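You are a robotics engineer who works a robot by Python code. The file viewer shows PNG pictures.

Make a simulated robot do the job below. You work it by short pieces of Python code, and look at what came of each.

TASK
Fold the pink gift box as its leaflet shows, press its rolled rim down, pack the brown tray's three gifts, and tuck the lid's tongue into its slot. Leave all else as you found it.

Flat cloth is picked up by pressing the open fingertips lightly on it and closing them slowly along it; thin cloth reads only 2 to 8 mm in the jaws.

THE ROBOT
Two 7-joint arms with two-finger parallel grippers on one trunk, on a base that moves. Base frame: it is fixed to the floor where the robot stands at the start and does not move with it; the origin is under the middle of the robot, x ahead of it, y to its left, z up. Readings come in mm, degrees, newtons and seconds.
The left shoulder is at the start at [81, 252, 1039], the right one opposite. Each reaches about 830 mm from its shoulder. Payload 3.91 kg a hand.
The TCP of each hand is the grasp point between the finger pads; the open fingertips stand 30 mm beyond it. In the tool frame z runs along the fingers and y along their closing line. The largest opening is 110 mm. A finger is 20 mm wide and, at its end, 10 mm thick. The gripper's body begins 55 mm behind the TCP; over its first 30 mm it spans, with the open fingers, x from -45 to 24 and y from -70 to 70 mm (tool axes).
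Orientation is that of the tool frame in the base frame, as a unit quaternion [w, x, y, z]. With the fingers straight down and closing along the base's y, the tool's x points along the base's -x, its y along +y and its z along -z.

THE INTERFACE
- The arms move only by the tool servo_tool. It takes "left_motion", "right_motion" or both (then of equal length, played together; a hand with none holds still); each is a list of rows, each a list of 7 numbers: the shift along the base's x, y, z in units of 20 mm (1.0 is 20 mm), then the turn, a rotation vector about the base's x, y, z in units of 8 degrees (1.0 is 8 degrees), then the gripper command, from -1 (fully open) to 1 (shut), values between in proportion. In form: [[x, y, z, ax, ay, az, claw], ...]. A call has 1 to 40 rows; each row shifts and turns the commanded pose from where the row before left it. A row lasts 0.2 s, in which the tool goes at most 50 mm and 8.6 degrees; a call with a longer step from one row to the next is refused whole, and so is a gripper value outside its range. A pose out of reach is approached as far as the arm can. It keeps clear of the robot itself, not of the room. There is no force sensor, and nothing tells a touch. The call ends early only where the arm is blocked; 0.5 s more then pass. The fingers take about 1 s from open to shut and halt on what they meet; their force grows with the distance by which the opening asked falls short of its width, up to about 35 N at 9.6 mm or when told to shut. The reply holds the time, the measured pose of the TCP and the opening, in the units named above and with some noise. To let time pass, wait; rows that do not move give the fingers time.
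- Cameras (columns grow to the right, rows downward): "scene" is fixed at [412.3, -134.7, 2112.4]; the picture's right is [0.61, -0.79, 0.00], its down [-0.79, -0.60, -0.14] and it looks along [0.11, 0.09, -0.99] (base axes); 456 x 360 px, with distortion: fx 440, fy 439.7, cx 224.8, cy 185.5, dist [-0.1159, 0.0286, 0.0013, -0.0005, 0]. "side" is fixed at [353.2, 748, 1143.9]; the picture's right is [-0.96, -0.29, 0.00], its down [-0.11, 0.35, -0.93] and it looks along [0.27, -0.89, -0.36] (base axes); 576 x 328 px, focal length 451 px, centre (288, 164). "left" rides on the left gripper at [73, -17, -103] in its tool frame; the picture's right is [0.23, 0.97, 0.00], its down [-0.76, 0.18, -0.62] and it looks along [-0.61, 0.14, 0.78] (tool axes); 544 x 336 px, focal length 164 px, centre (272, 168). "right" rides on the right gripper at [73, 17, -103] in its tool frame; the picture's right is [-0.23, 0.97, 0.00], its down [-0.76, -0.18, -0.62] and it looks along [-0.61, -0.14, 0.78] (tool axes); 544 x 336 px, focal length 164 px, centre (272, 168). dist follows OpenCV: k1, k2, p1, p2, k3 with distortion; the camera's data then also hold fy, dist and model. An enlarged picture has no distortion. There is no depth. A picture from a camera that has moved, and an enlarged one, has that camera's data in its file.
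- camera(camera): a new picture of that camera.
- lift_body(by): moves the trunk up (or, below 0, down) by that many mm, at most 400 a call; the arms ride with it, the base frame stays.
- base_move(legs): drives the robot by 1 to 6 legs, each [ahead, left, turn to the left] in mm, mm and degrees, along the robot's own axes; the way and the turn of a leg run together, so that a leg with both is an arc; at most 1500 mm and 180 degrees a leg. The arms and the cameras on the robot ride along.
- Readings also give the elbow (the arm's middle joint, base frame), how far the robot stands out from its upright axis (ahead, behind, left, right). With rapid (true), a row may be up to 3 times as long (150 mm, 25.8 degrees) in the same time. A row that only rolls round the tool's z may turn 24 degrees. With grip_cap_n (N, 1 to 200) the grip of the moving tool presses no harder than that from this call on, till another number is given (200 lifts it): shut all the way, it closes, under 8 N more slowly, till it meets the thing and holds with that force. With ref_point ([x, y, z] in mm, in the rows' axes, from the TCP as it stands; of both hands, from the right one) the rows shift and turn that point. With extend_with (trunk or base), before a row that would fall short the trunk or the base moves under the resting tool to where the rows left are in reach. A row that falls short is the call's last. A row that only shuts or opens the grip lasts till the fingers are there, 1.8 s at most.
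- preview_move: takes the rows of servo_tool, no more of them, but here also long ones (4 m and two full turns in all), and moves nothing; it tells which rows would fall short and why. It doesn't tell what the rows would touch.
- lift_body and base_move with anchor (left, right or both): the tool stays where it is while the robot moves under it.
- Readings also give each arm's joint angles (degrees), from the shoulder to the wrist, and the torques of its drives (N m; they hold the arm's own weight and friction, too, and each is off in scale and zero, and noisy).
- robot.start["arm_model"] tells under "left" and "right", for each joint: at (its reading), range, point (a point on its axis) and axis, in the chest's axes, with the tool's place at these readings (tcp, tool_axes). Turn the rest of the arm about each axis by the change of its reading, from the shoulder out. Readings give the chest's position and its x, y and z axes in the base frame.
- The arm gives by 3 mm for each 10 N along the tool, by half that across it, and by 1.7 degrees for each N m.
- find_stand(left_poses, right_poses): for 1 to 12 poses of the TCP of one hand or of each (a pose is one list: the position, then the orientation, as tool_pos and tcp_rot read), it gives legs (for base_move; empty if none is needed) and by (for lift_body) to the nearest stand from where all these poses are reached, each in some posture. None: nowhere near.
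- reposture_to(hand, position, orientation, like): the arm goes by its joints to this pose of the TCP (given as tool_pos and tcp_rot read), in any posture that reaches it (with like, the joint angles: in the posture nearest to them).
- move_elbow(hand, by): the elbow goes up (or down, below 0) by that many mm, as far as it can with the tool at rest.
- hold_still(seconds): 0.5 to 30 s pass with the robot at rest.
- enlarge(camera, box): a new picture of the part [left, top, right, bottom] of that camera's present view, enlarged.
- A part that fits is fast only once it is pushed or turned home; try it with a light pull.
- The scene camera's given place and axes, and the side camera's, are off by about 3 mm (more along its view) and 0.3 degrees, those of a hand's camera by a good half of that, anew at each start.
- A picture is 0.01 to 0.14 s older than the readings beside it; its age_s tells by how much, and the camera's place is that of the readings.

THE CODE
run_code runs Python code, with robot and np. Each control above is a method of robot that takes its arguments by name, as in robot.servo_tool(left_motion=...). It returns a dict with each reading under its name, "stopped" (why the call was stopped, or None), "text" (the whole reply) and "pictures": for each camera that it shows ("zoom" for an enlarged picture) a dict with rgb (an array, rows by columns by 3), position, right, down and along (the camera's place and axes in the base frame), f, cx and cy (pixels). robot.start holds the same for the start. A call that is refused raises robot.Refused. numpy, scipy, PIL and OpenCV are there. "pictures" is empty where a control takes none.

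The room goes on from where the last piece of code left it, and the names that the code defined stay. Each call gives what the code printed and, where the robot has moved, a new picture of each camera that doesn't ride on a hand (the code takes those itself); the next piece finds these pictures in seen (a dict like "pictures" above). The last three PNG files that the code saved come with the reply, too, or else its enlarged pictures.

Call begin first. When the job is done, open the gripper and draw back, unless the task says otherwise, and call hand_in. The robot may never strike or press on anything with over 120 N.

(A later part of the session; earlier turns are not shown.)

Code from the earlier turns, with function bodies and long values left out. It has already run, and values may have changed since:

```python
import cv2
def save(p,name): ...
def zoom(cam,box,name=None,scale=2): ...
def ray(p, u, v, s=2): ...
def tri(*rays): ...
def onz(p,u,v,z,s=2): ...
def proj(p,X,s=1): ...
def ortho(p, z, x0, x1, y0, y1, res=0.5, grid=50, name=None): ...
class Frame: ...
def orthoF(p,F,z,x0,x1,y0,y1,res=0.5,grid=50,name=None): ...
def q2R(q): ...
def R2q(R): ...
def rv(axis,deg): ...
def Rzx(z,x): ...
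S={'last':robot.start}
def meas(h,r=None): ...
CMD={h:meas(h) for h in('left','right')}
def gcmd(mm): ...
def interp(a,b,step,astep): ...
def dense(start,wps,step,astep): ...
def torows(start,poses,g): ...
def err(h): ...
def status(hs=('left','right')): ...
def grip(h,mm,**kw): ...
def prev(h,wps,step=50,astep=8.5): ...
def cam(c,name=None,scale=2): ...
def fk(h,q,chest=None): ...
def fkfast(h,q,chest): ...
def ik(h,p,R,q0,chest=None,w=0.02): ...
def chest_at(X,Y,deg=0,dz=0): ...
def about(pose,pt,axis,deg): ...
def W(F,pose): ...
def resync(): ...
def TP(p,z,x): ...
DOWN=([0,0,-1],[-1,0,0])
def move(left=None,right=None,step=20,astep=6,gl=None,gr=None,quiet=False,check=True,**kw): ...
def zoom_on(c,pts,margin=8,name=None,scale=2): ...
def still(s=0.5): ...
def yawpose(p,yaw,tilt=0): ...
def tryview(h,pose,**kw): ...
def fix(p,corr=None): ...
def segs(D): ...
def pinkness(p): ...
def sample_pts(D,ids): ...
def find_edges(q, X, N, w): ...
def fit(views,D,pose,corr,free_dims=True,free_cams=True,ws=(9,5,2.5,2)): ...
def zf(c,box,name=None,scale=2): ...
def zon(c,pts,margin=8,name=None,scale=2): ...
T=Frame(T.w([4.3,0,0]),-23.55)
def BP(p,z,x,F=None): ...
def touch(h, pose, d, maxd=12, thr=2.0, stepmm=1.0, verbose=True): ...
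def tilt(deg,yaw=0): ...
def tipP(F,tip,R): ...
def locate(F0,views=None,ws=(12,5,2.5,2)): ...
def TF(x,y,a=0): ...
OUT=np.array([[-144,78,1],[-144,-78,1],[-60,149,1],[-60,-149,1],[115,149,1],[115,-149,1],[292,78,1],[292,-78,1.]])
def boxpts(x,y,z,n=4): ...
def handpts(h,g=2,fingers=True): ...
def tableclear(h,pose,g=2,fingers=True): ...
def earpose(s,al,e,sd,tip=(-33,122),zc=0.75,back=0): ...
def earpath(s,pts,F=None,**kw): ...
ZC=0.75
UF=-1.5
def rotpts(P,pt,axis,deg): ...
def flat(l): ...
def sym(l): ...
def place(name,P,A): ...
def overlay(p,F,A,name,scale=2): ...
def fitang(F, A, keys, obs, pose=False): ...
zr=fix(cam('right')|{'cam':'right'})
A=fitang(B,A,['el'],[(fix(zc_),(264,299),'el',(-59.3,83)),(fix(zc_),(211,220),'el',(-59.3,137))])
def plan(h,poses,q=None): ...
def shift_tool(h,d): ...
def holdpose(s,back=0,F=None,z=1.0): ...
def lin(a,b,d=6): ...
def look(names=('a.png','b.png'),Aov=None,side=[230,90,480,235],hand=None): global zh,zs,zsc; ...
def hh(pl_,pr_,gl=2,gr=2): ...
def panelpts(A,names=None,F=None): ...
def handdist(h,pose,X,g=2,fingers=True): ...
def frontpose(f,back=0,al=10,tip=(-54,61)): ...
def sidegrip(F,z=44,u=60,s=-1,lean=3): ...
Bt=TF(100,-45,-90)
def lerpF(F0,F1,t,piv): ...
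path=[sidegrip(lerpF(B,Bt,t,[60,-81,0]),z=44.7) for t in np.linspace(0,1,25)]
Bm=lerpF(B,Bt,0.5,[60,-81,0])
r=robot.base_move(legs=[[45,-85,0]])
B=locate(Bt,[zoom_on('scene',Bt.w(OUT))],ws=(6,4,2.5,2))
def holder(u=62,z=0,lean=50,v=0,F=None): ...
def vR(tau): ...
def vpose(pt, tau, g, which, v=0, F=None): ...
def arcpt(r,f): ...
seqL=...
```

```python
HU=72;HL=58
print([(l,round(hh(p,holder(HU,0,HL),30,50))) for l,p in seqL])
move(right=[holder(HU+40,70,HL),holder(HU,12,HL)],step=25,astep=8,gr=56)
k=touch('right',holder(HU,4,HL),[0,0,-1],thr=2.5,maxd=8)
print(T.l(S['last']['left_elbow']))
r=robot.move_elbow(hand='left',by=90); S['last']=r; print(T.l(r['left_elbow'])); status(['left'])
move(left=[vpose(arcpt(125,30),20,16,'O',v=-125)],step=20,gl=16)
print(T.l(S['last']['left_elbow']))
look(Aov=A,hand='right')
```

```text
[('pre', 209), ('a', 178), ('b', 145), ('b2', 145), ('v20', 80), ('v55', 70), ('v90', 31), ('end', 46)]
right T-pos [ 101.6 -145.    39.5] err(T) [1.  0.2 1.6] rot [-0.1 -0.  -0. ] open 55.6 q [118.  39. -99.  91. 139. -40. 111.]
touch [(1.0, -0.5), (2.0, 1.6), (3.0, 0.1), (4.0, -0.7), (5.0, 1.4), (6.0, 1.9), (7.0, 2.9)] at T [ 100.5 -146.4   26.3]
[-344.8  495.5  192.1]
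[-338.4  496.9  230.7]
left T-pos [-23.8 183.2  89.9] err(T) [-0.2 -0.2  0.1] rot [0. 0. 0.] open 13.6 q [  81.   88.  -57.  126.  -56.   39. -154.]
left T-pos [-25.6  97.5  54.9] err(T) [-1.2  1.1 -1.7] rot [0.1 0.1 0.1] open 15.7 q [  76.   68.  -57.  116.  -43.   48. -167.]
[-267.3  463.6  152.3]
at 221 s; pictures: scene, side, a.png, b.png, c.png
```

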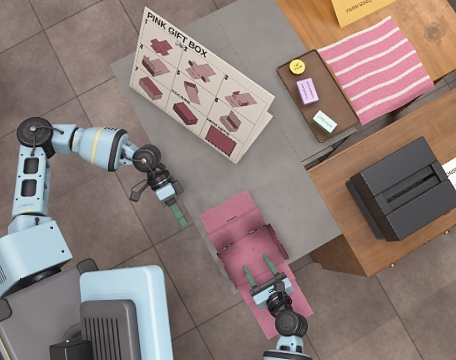

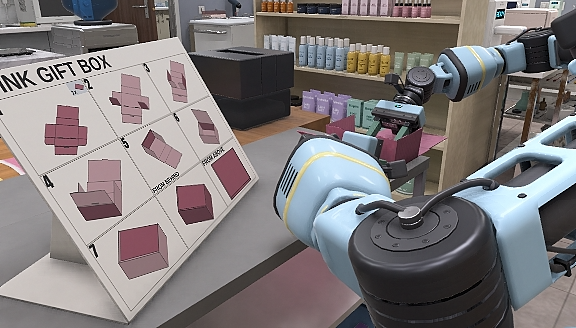

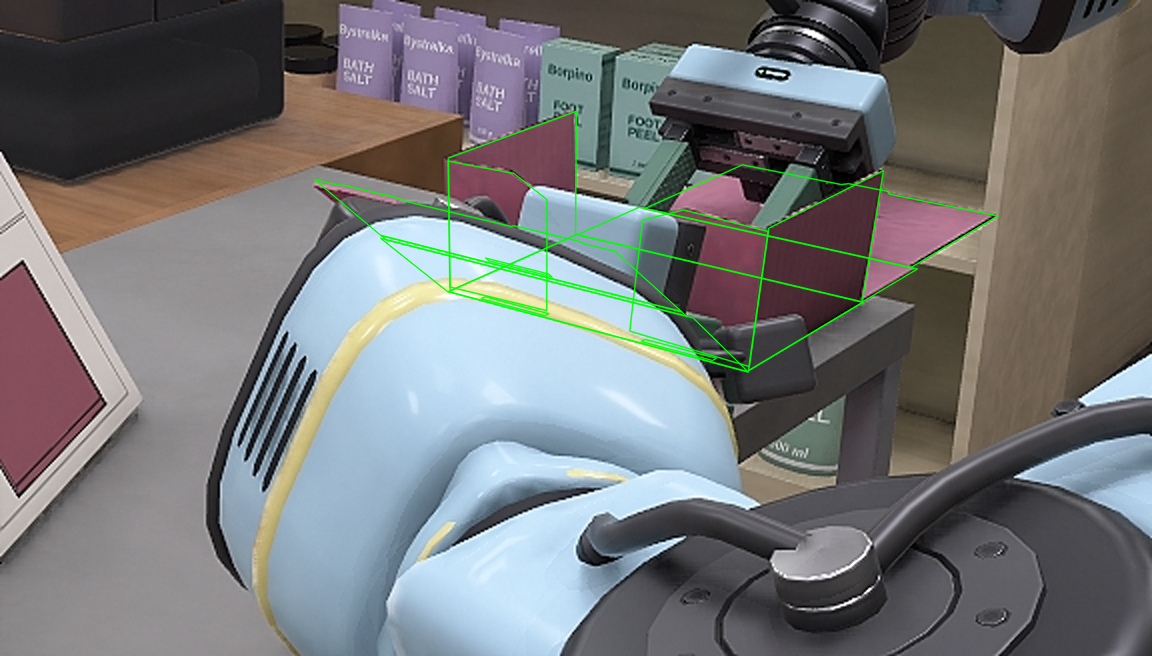

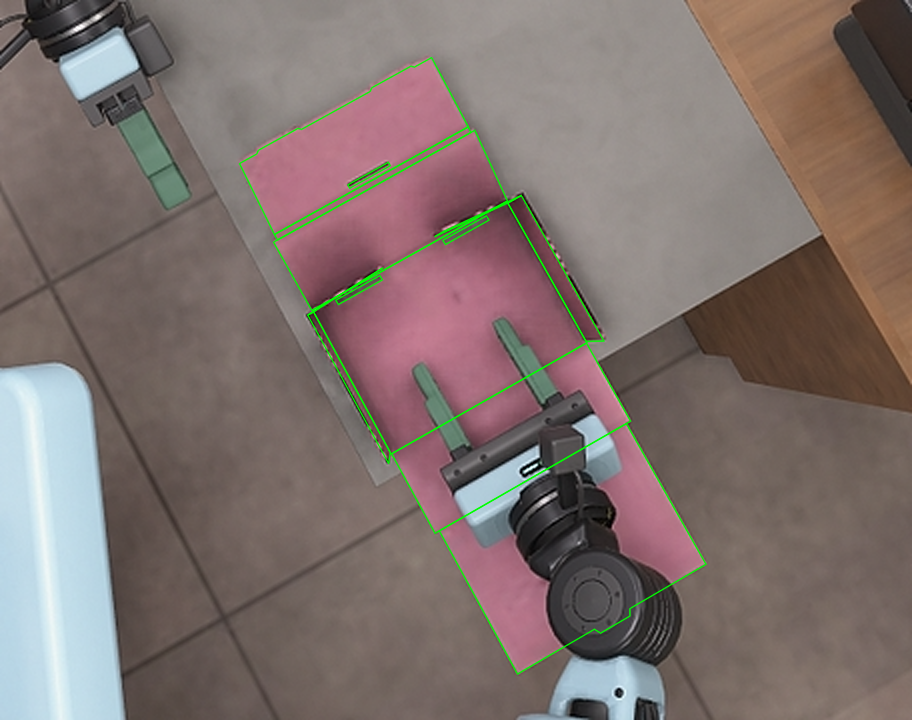

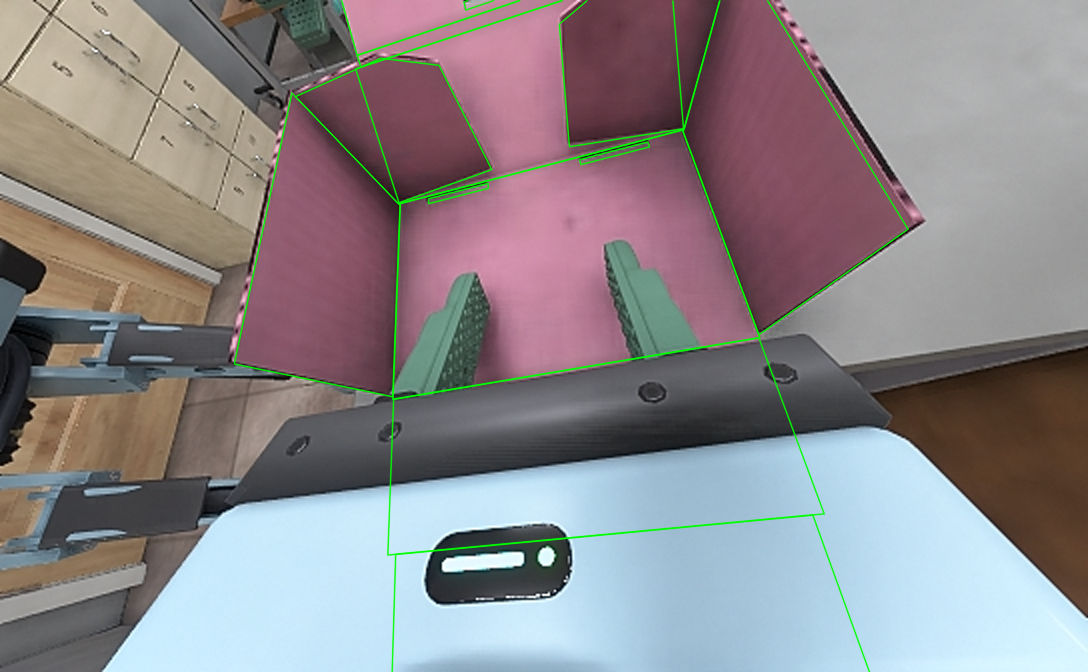

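```python
def views(Aov=None):
    global zsc,zl,zr
    zsc=zon('scene',B.w([[-110,100,0],[-110,-100,0],[190,100,0],[190,-100,0],[0,100,130],[0,-100,130]]))
    zl=zf('left',[130,0,410,173]); zr=zf('right',[90,0,470,235])
    for p,n in((zsc,'a.png'),(zl,'b.png'),(zr,'c.png')):
        if Aov is None: save(cv2.resize(p['rgb'],None,fx=2,fy=2,interpolation=cv2.INTER_CUBIC),n)
        else: overlay(p,B,Aov,n)
move(left=[vpose(arcpt(125,30),20,16,'O',v=0)],step=15)
move(left=[vpose(arcpt(124,f),20,16,'O') for f in range(34,71,4)],step=10)
print(T.l(S['last']['left_elbow'])); status(['right'])
A['sl']=84.5
views(dict(A,f=70))
```

```text
left T-pos [99.3 96.3 57.7] err(T) [-1.2 -0.1  1.1] rot [ 0.   0.1 -0.1] open 15.7 q [  88.   50.  -60.   86.  -45.   62. -168.]
left T-pos [ 98.8  30.5 110.5] err(T) [-1.8 -0.  -0.1] rot [0.1 0.1 0.2] open 15.7 q [  95.   46.  -61.   92.  -50.   56. -155.]
[-150.9  384.1  142.3]
right T-pos [ 100.5 -146.2   26.2] err(T) [-0.1 -1.1  3.3] rot [ 0.3 -0.1 -0.1] open 55.6 q [115.  38. -99.  89. 140. -39. 108.]
at 225 s; pictures: scene, side, a.png, b.png, c.png
```

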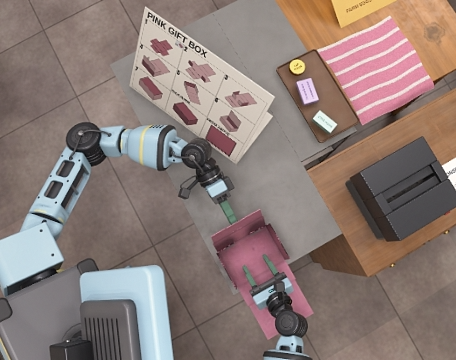

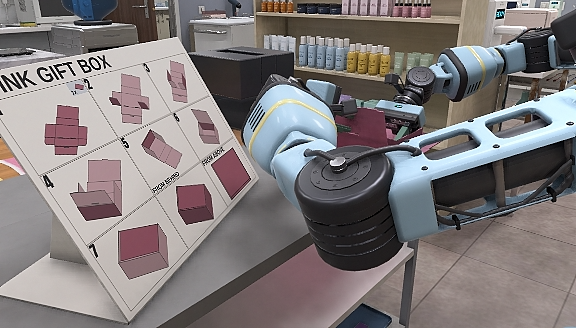

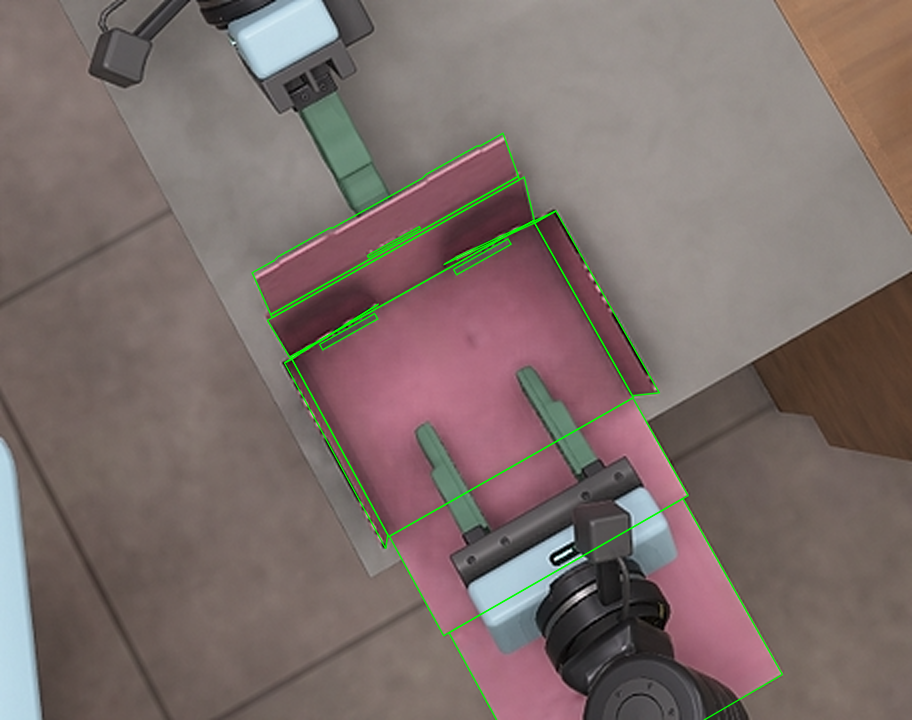

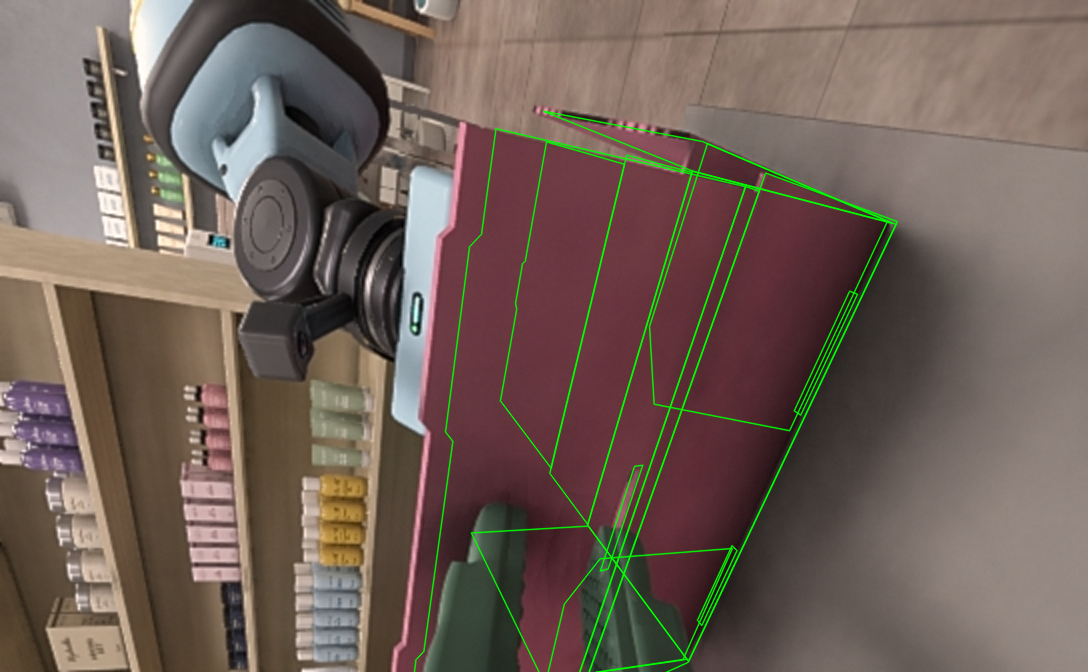

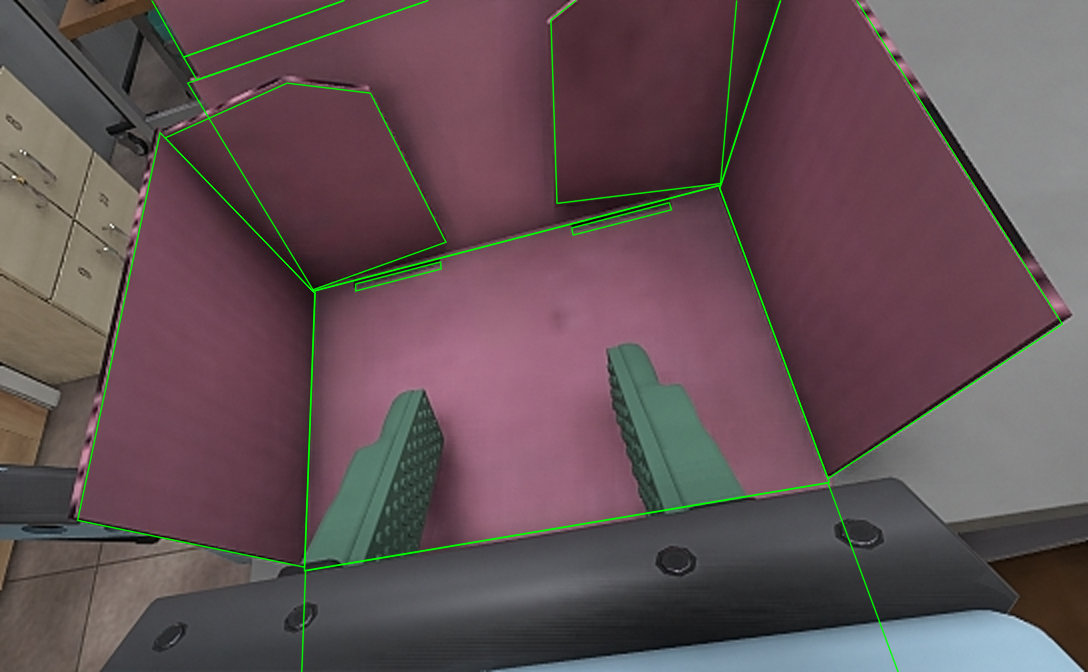

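```python
move(left=[vpose(arcpt(120,70),20,56,'O')],step=6,gl=56)
move(left=[vpose(arcpt(119,f),20,56,'O') for f in(74,78,82,86,90)],step=6)
move(left=[vpose((-9,52),20,56,'N')],step=4)
status(['right'])
views()
```

```text
left T-pos [97.5 37.5 87.4] err(T) [-3.1  1.4 -0.7] rot [ 0.1 -0.1  0.2] open 55.8 q [  92.   46.  -62.   92.  -49.   56. -158.]
left T-pos [98.2 -3.9 94. ] err(T) [-2.4  1.1 -0.3] rot [ 0.1 -0.1  0.2] open 55.8 q [  94.   42.  -63.   92.  -53.   52. -154.]
left T-pos [100.4 -18.4  88.8] err(T) [-0.2  1.7  0.2] rot [0.1 0.  0.2] open 56.3 q [  94.   40.  -64.   92.  -54.   51. -153.]
right T-pos [ 100.4 -146.1   26.2] err(T) [-0.3 -1.   3.3] rot [ 0.3 -0.1 -0.2] open 55.6 q [115.  38. -99.  89. 140. -39. 108.]
at 230 s; pictures: scene, side, a.png, b.png, c.png
```

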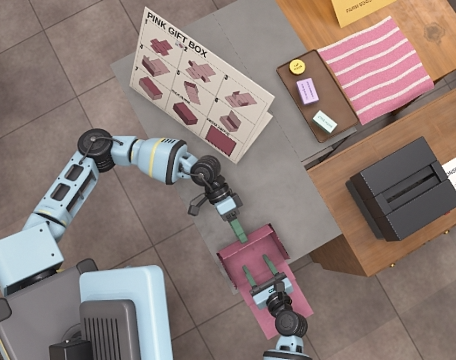

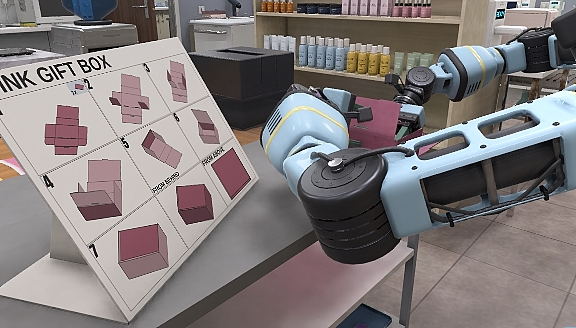

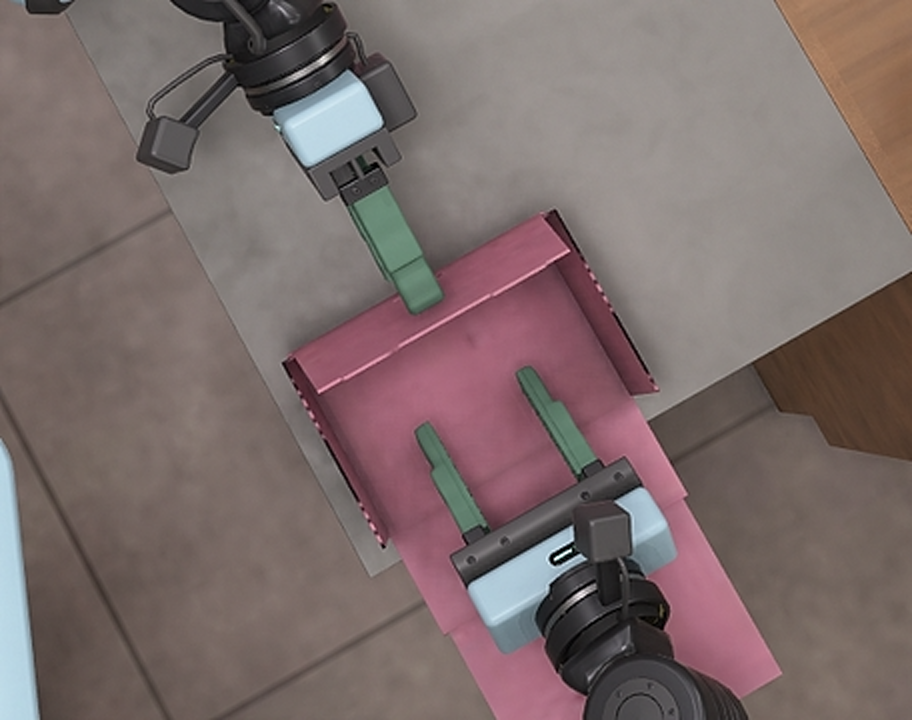

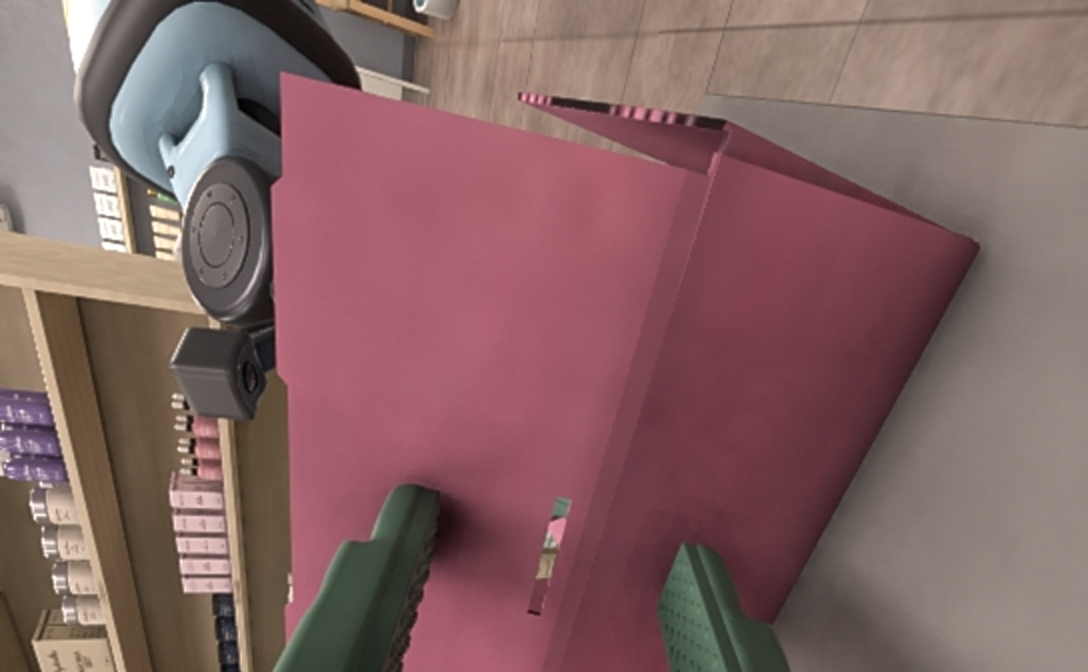

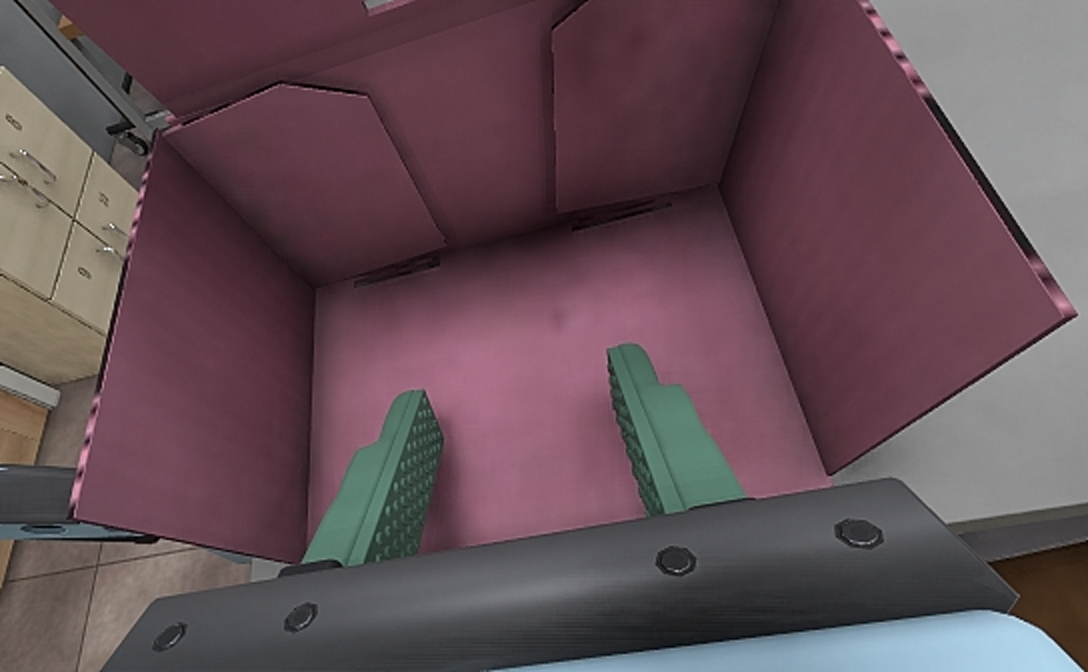

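```python
move(left=[vpose((-5,52),25,56,'N')]+[vpose((-4,52),t,56,'N') for t in range(30,71,4)],step=5,astep=4)
status(['right'])
views()
```

```text
left T-pos [ 99.5 -59.3  91.1] err(T) [-1.1  0.5  1.3] rot [ 0. -0. -0.] open 56.3 q [ 125.   23.  -89.   87.  -79.   74. -117.]
right T-pos [ 100.4 -146.3   26.2] err(T) [-0.3 -1.1  3.3] rot [ 0.3 -0.1 -0.1] open 55.6 q [115.  38. -99.  89. 140. -39. 108.]
at 234 s; pictures: scene, side, a.png, b.png, c.png
```

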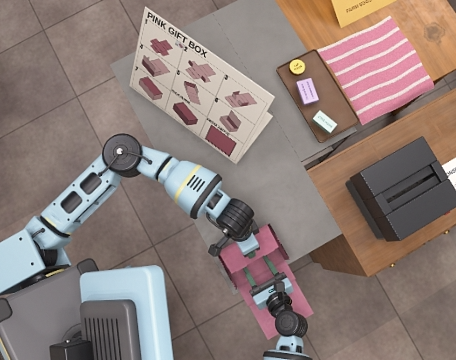

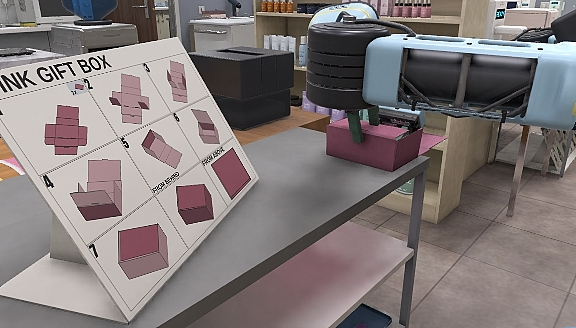

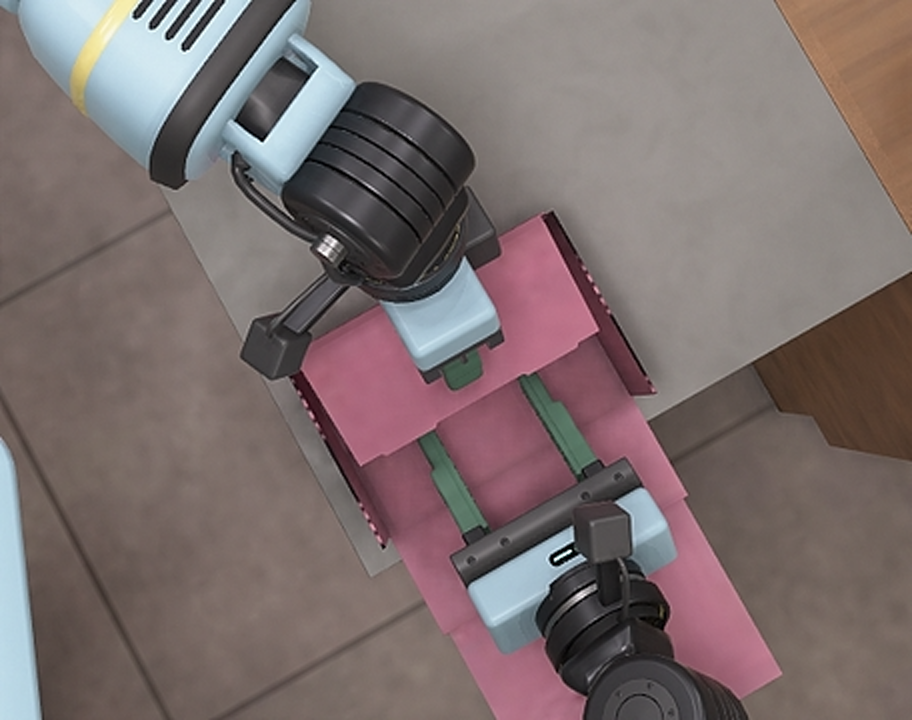

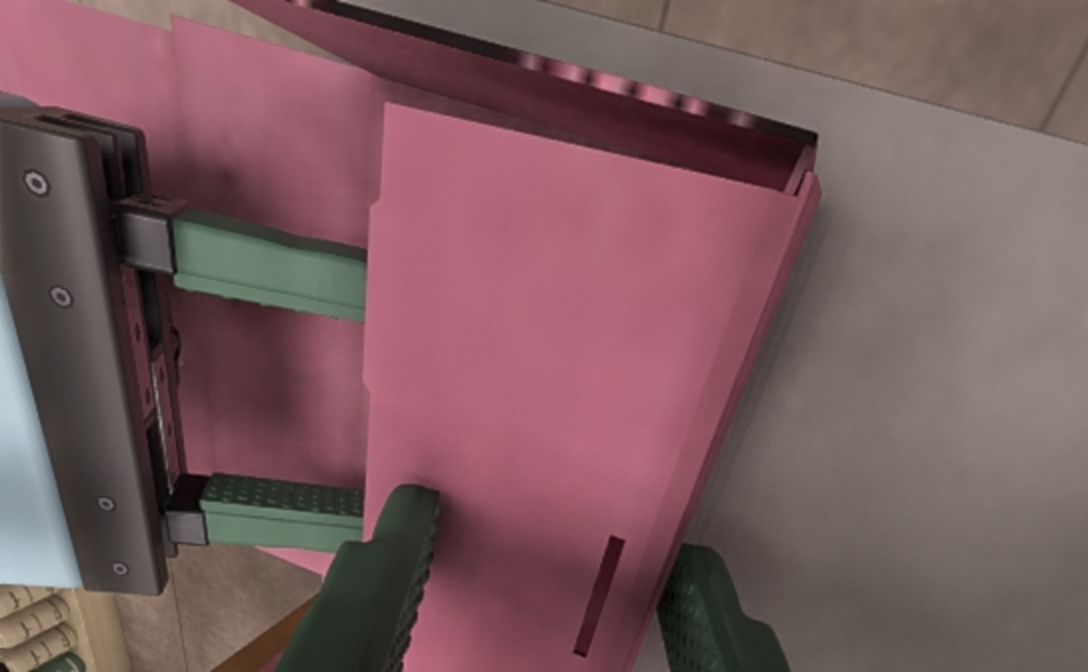

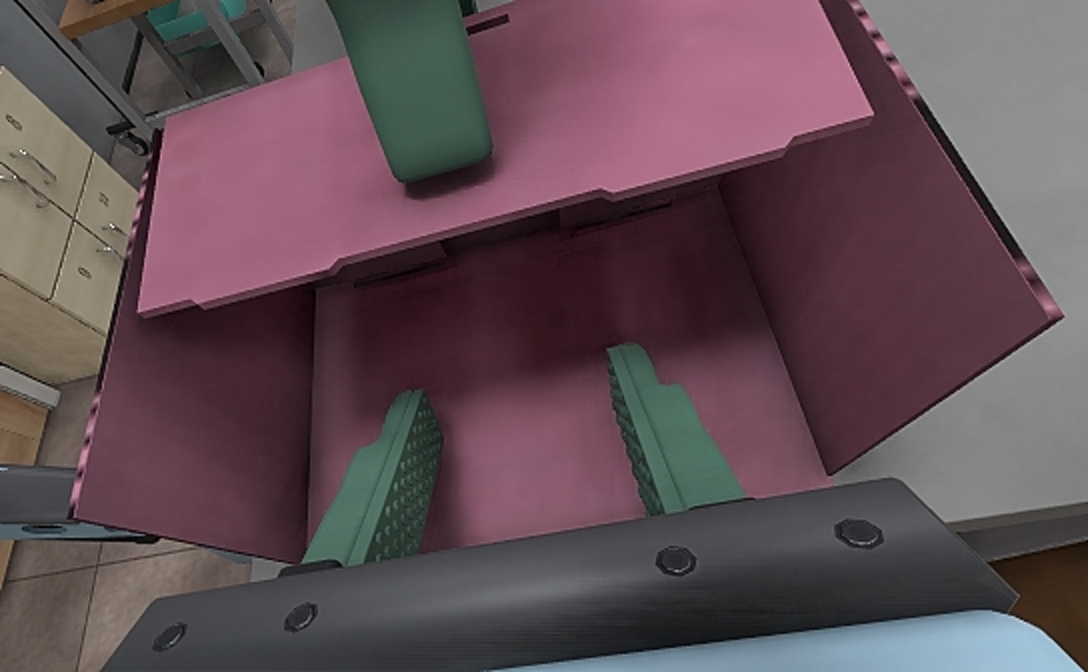

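```python
move(left=[vpose((-3.5,52),t,56,'N') for t in range(74,91,4)],step=5,astep=4)
for g,z1 in[(51,43),(45,36),(39,30),(33,27),(27,25),(21,24)]:
    r=move(left=[vpose((-3.2,z1),90,g,'N')]*2,gl=g,step=5,quiet=True); print(g,r['left_opening'],err('left')[0]@B.R)
status(['right'])
views()
```

```text
left T-pos [ 98.8 -72.2  81.4] err(T) [-1.8 -0.  -0.6] rot [-0.  -0.5 -0. ] open 55.7 q [ 130.   11.  -96.   78.  -83.   86. -113.]
51 51.1 [-0.5 -0.9  0.3]
45 44.9 [-0.  -1.6  0.8]
39 39.5 [-0.6 -1.3 -1.2]
33 33.5 [-1.5 -1.9  0. ]
27 27.5 [-0.9 -1.5  0.4]
21 20.8 [-0.8 -0.2  0.3]
right T-pos [ 100.4 -146.2   26.2] err(T) [-0.2 -1.1  3.3] rot [ 0.3 -0.1 -0.1] open 55.6 q [115.  38. -99.  89. 140. -39. 108.]
at 239 s; pictures: scene, side, a.png, b.png, c.png
```

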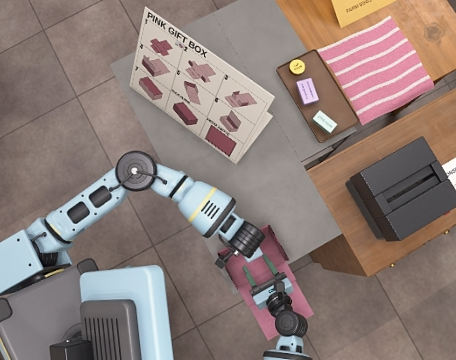

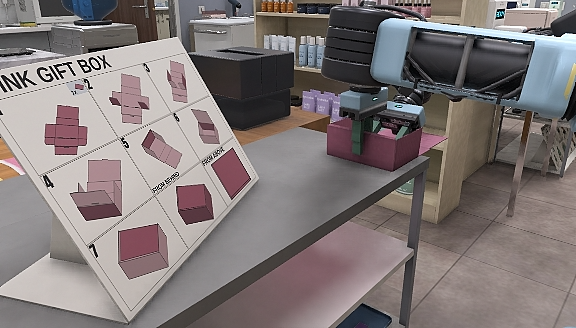

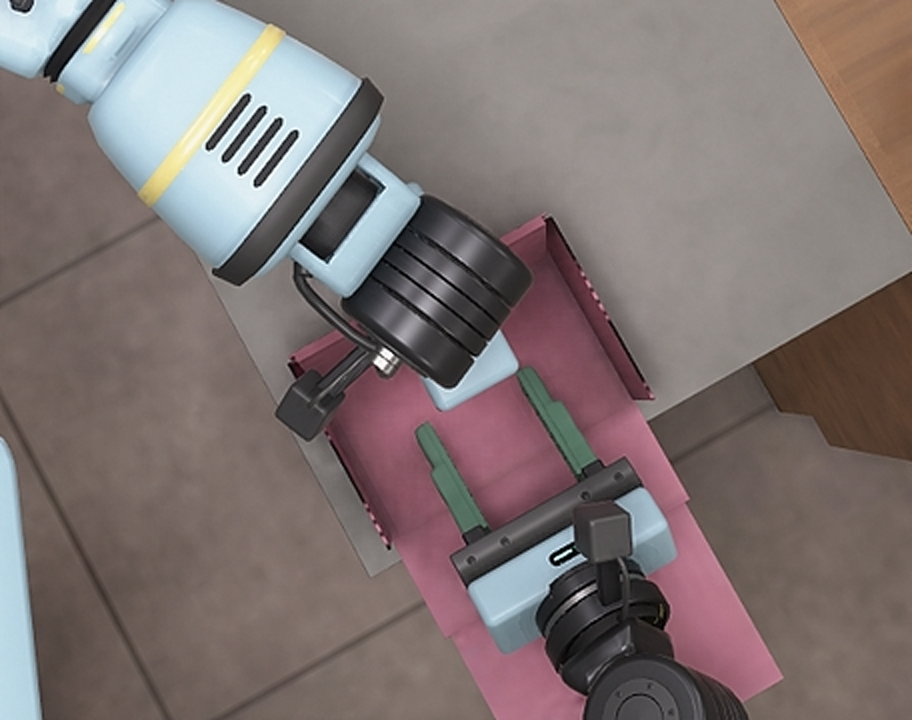

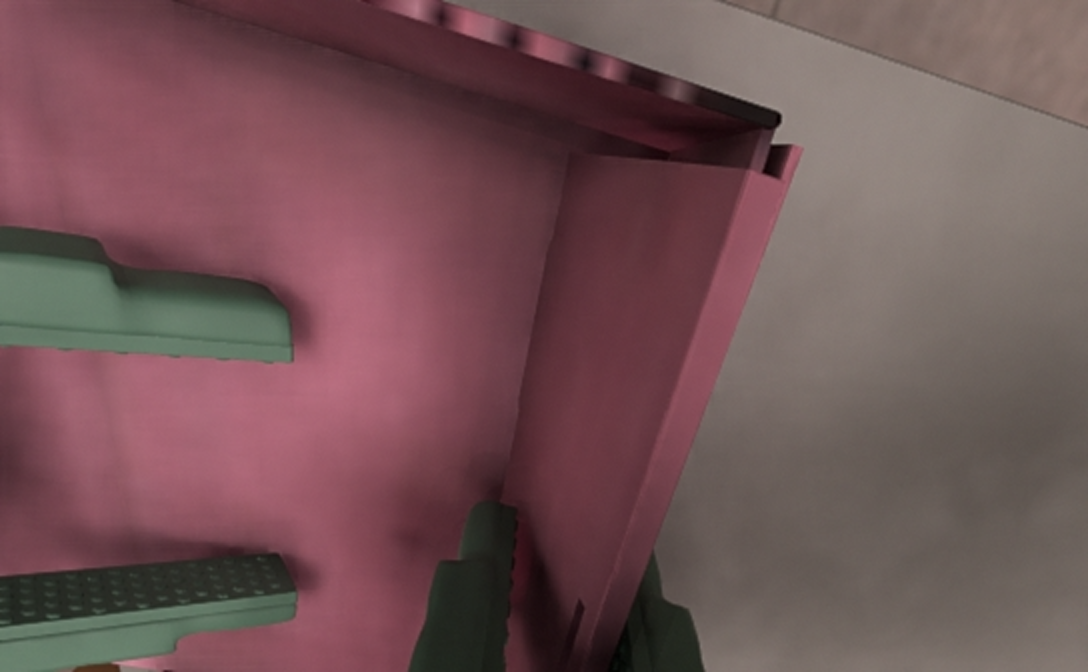

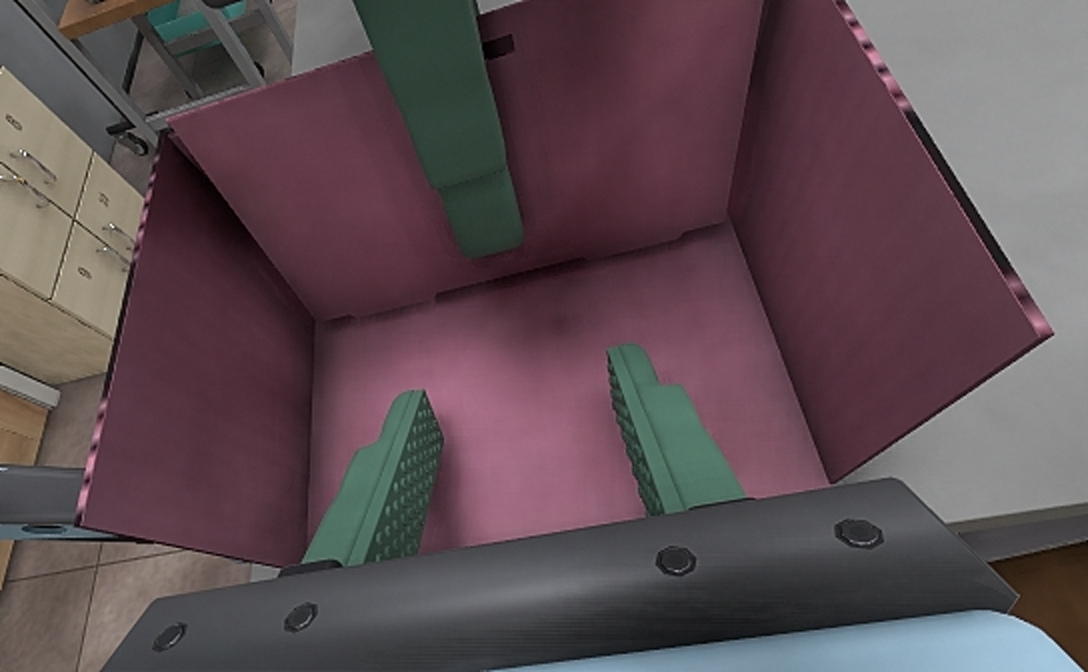

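```python
for g,z1 in[(16,24),(11,24),(6,24)]:
    r=move(left=[vpose((-2.5,z1),90,g,'N')]*3,gl=g,step=5,quiet=True); print(g,r['left_opening'],err('left')[0]@B.R)
status(['right'])
views()
```

```text
16 15.9 [-1.2  0.1 -0.7]
11 11.0 [-2.2 -0.6 -1.7]
6 6.4 [ 0.8 -2.2  0.2]
right T-pos [ 100.5 -146.3   26.2] err(T) [-0.2 -1.2  3.3] rot [ 0.4 -0.  -0.1] open 55.6 q [115.  38. -99.  89. 140. -39. 108.]
at 242 s; pictures: scene, side, a.png, b.png, c.png
```

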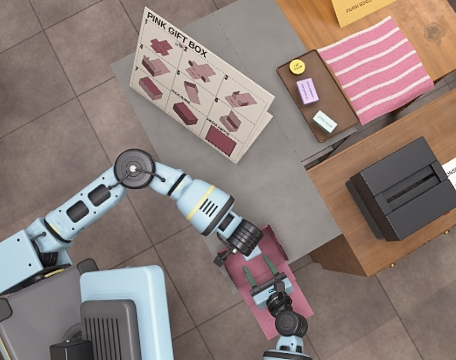

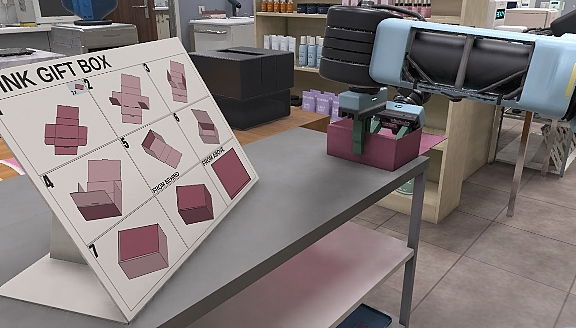

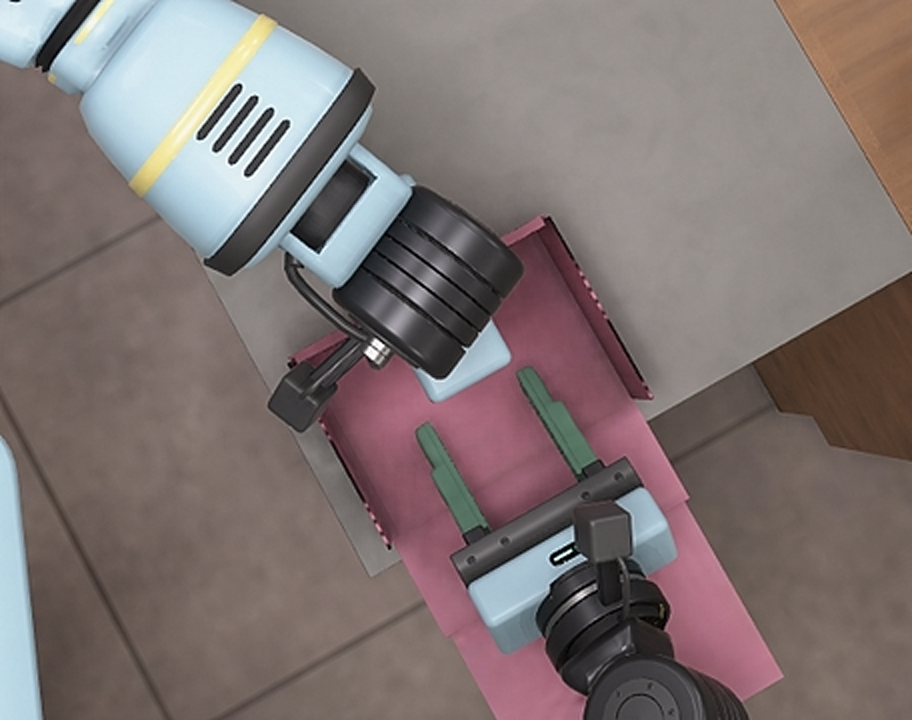

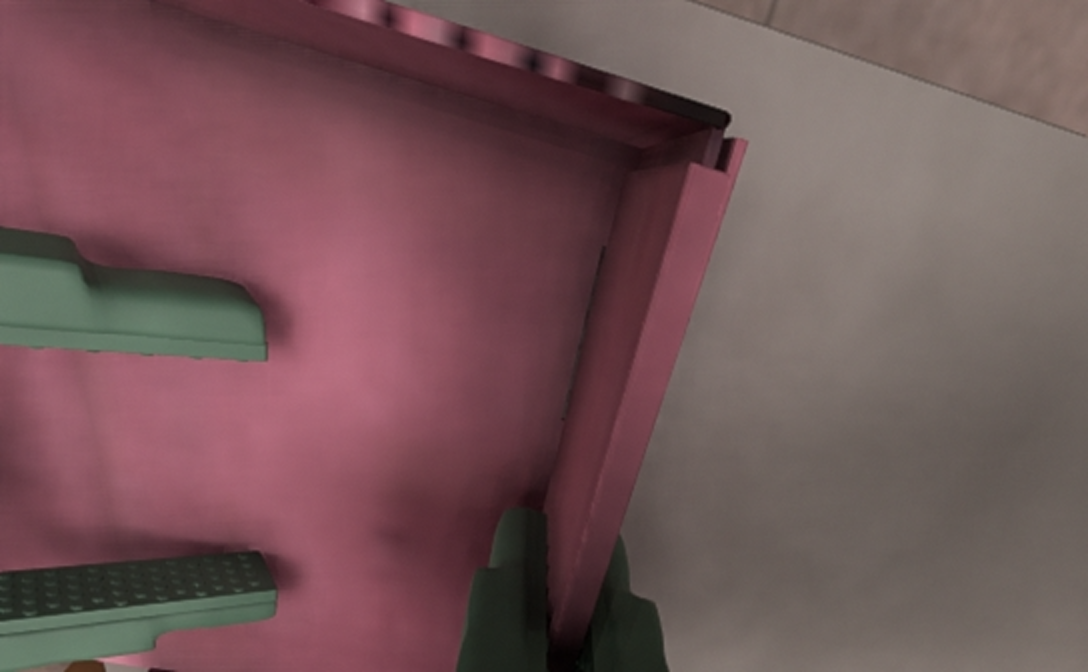

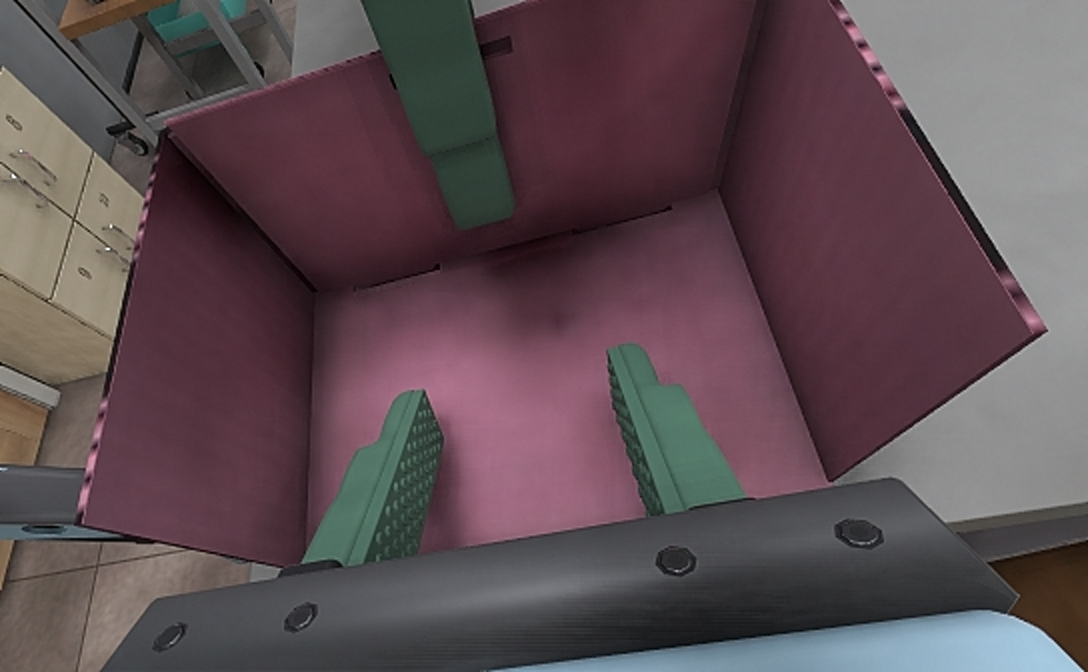

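```python
zr1=zon('right',B.w([[0,-70,0],[0,-20,0],[0,-70,12],[10,-20,0]]),margin=6,name='a.png')
zr2=zon('right',B.w([[0,70,0],[0,20,0],[0,70,12],[10,20,0]]),margin=6,name='b.png')
zl1=zon('left',B.w([[0,-85,70],[0,-60,70],[10,-85,60],[-8,-85,70]]),margin=10,name='c.png')
```

```text
at 242 s; pictures: a.png, b.png, c.png
```

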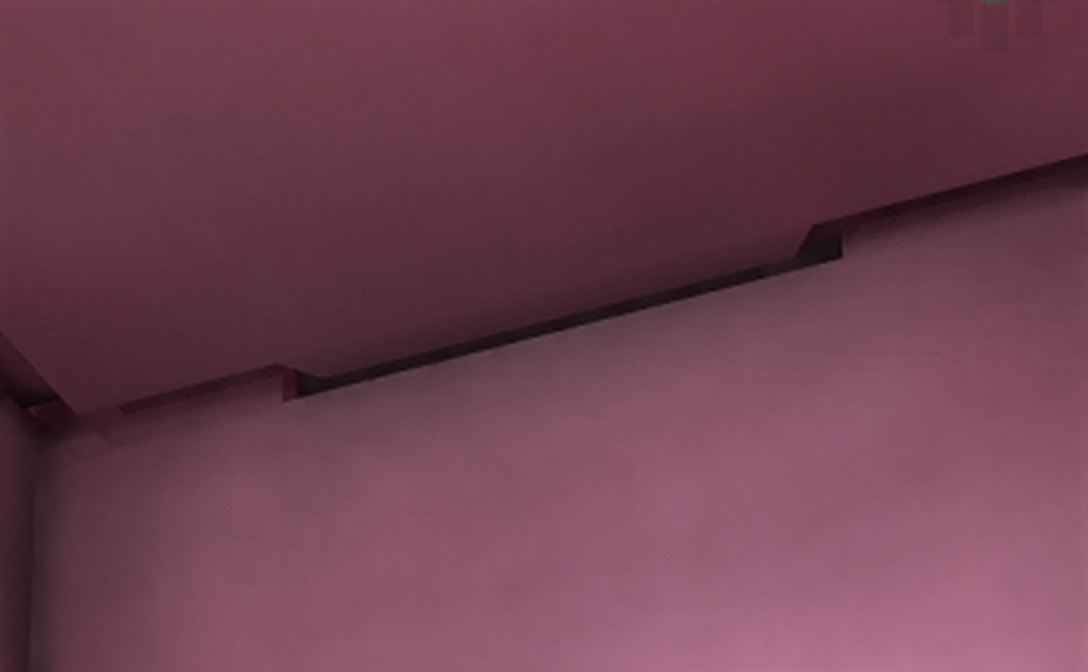

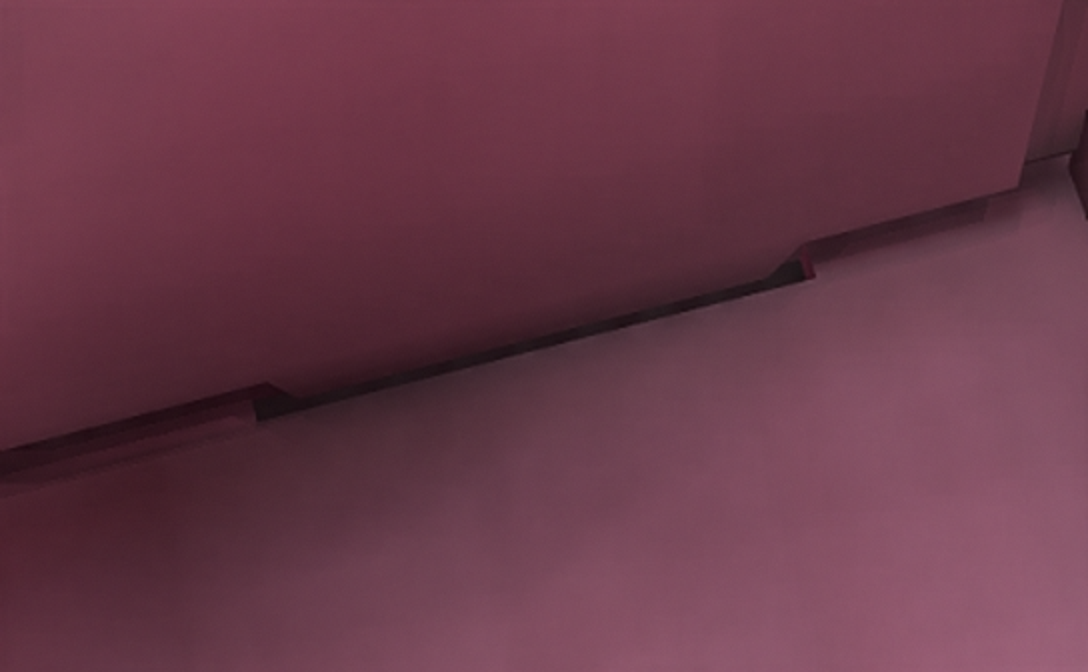

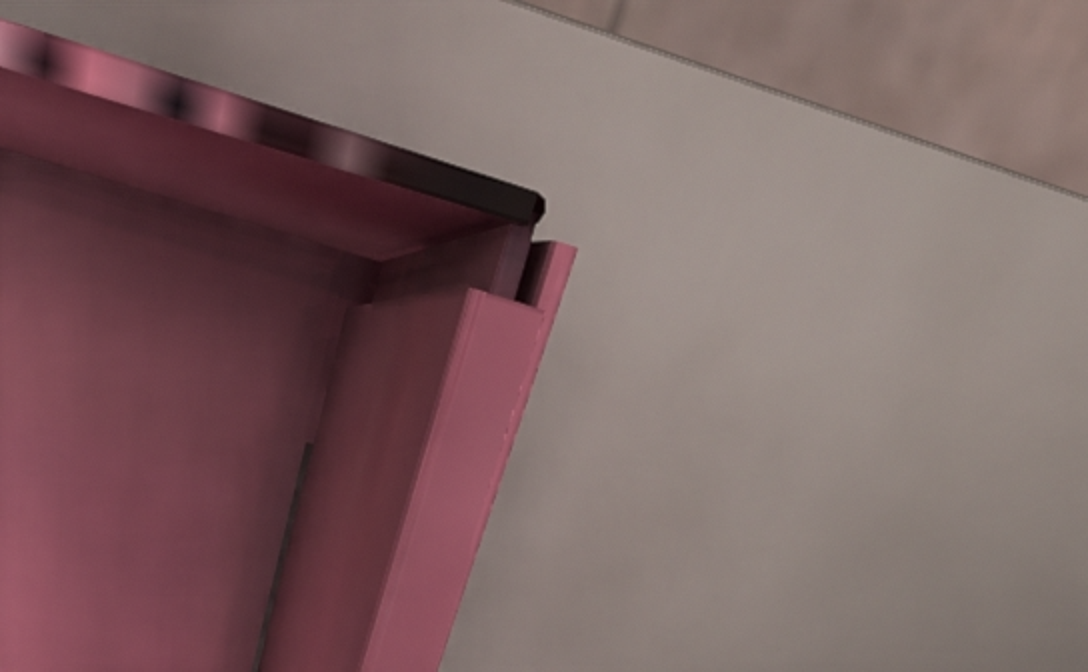

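```python
def rimpress(u,z,lean=82,v=0):
    a=np.radians(lean); R=Rzx([-np.sin(a),0,-np.cos(a)],[-np.cos(a),0,np.sin(a)])
    return tipP(B,np.array([u,v,z])+10*R[:,0],R)   # (u,z): lower edge of the finger tips
def hh2(pl_,pr_,gl,gr):
    a=np.vstack([boxpts((-24,24),(-68,68),(-100,-55),14),boxpts((-45,-24),(-20,20),(-100,-55),6),handpts('left',gl)])@pl_[1].T+pl_[0]
    return handdist('right',pr_,a,gr)
wp=[holder(HU+5,15,HL),rimpress(75,60,70),rimpress(60,79),rimpress(-2,77)]
X=panelpts(dict(A,sl=87,sr=87,f=90,r1=80,r2=100),['sl','sr','f','r2','b','lid'])
for p in dense(CMD['right'],wp,25,10): print(round(hh2(CMD['left'],p,7,80),1),round(handdist('right',p,X,80),1),end=' | ')
prev('right',wp)
```

```text
60.0 25.6 | 50.7 26.6 | 32.5 27.6 | 24.2 28.9 | 18.1 31.5 | 17.2 22.0 | 10.8 16.7 | 8.6 7.6 | right 7 rows: every row is in reach
at 242 s; pictures: scene, side
```

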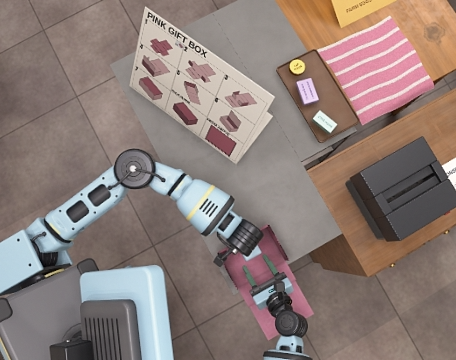

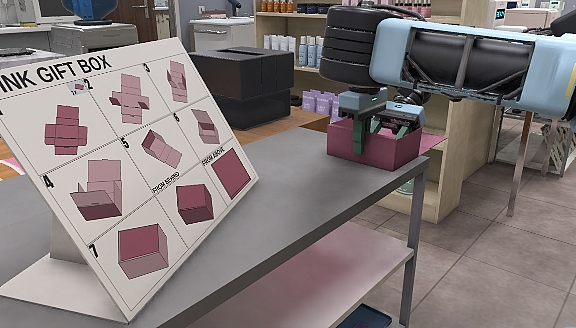

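```python
move(right=wp[:1],step=10,quiet=True)
move(right=wp[1:],step=12,astep=5,gr=80)
status(['left'])
views()
```

```text
right T-pos [101.2 -74.9  91.4] err(T) [ 0.6 -0.9  0.3] rot [-0.3  0.1 -0. ] open 79.7 q [ 97.  31. -71.  88. 140. -39. 106.]
left T-pos [ 99.3 -46.9  54.6] err(T) [-1.3  1.3  0.6] rot [-0.2 -0.3 -0. ] open 6.4 q [ 129.   15.  -98.   82.  -84.   84. -113.]
at 246 s; pictures: scene, side, a.png, b.png, c.png
```

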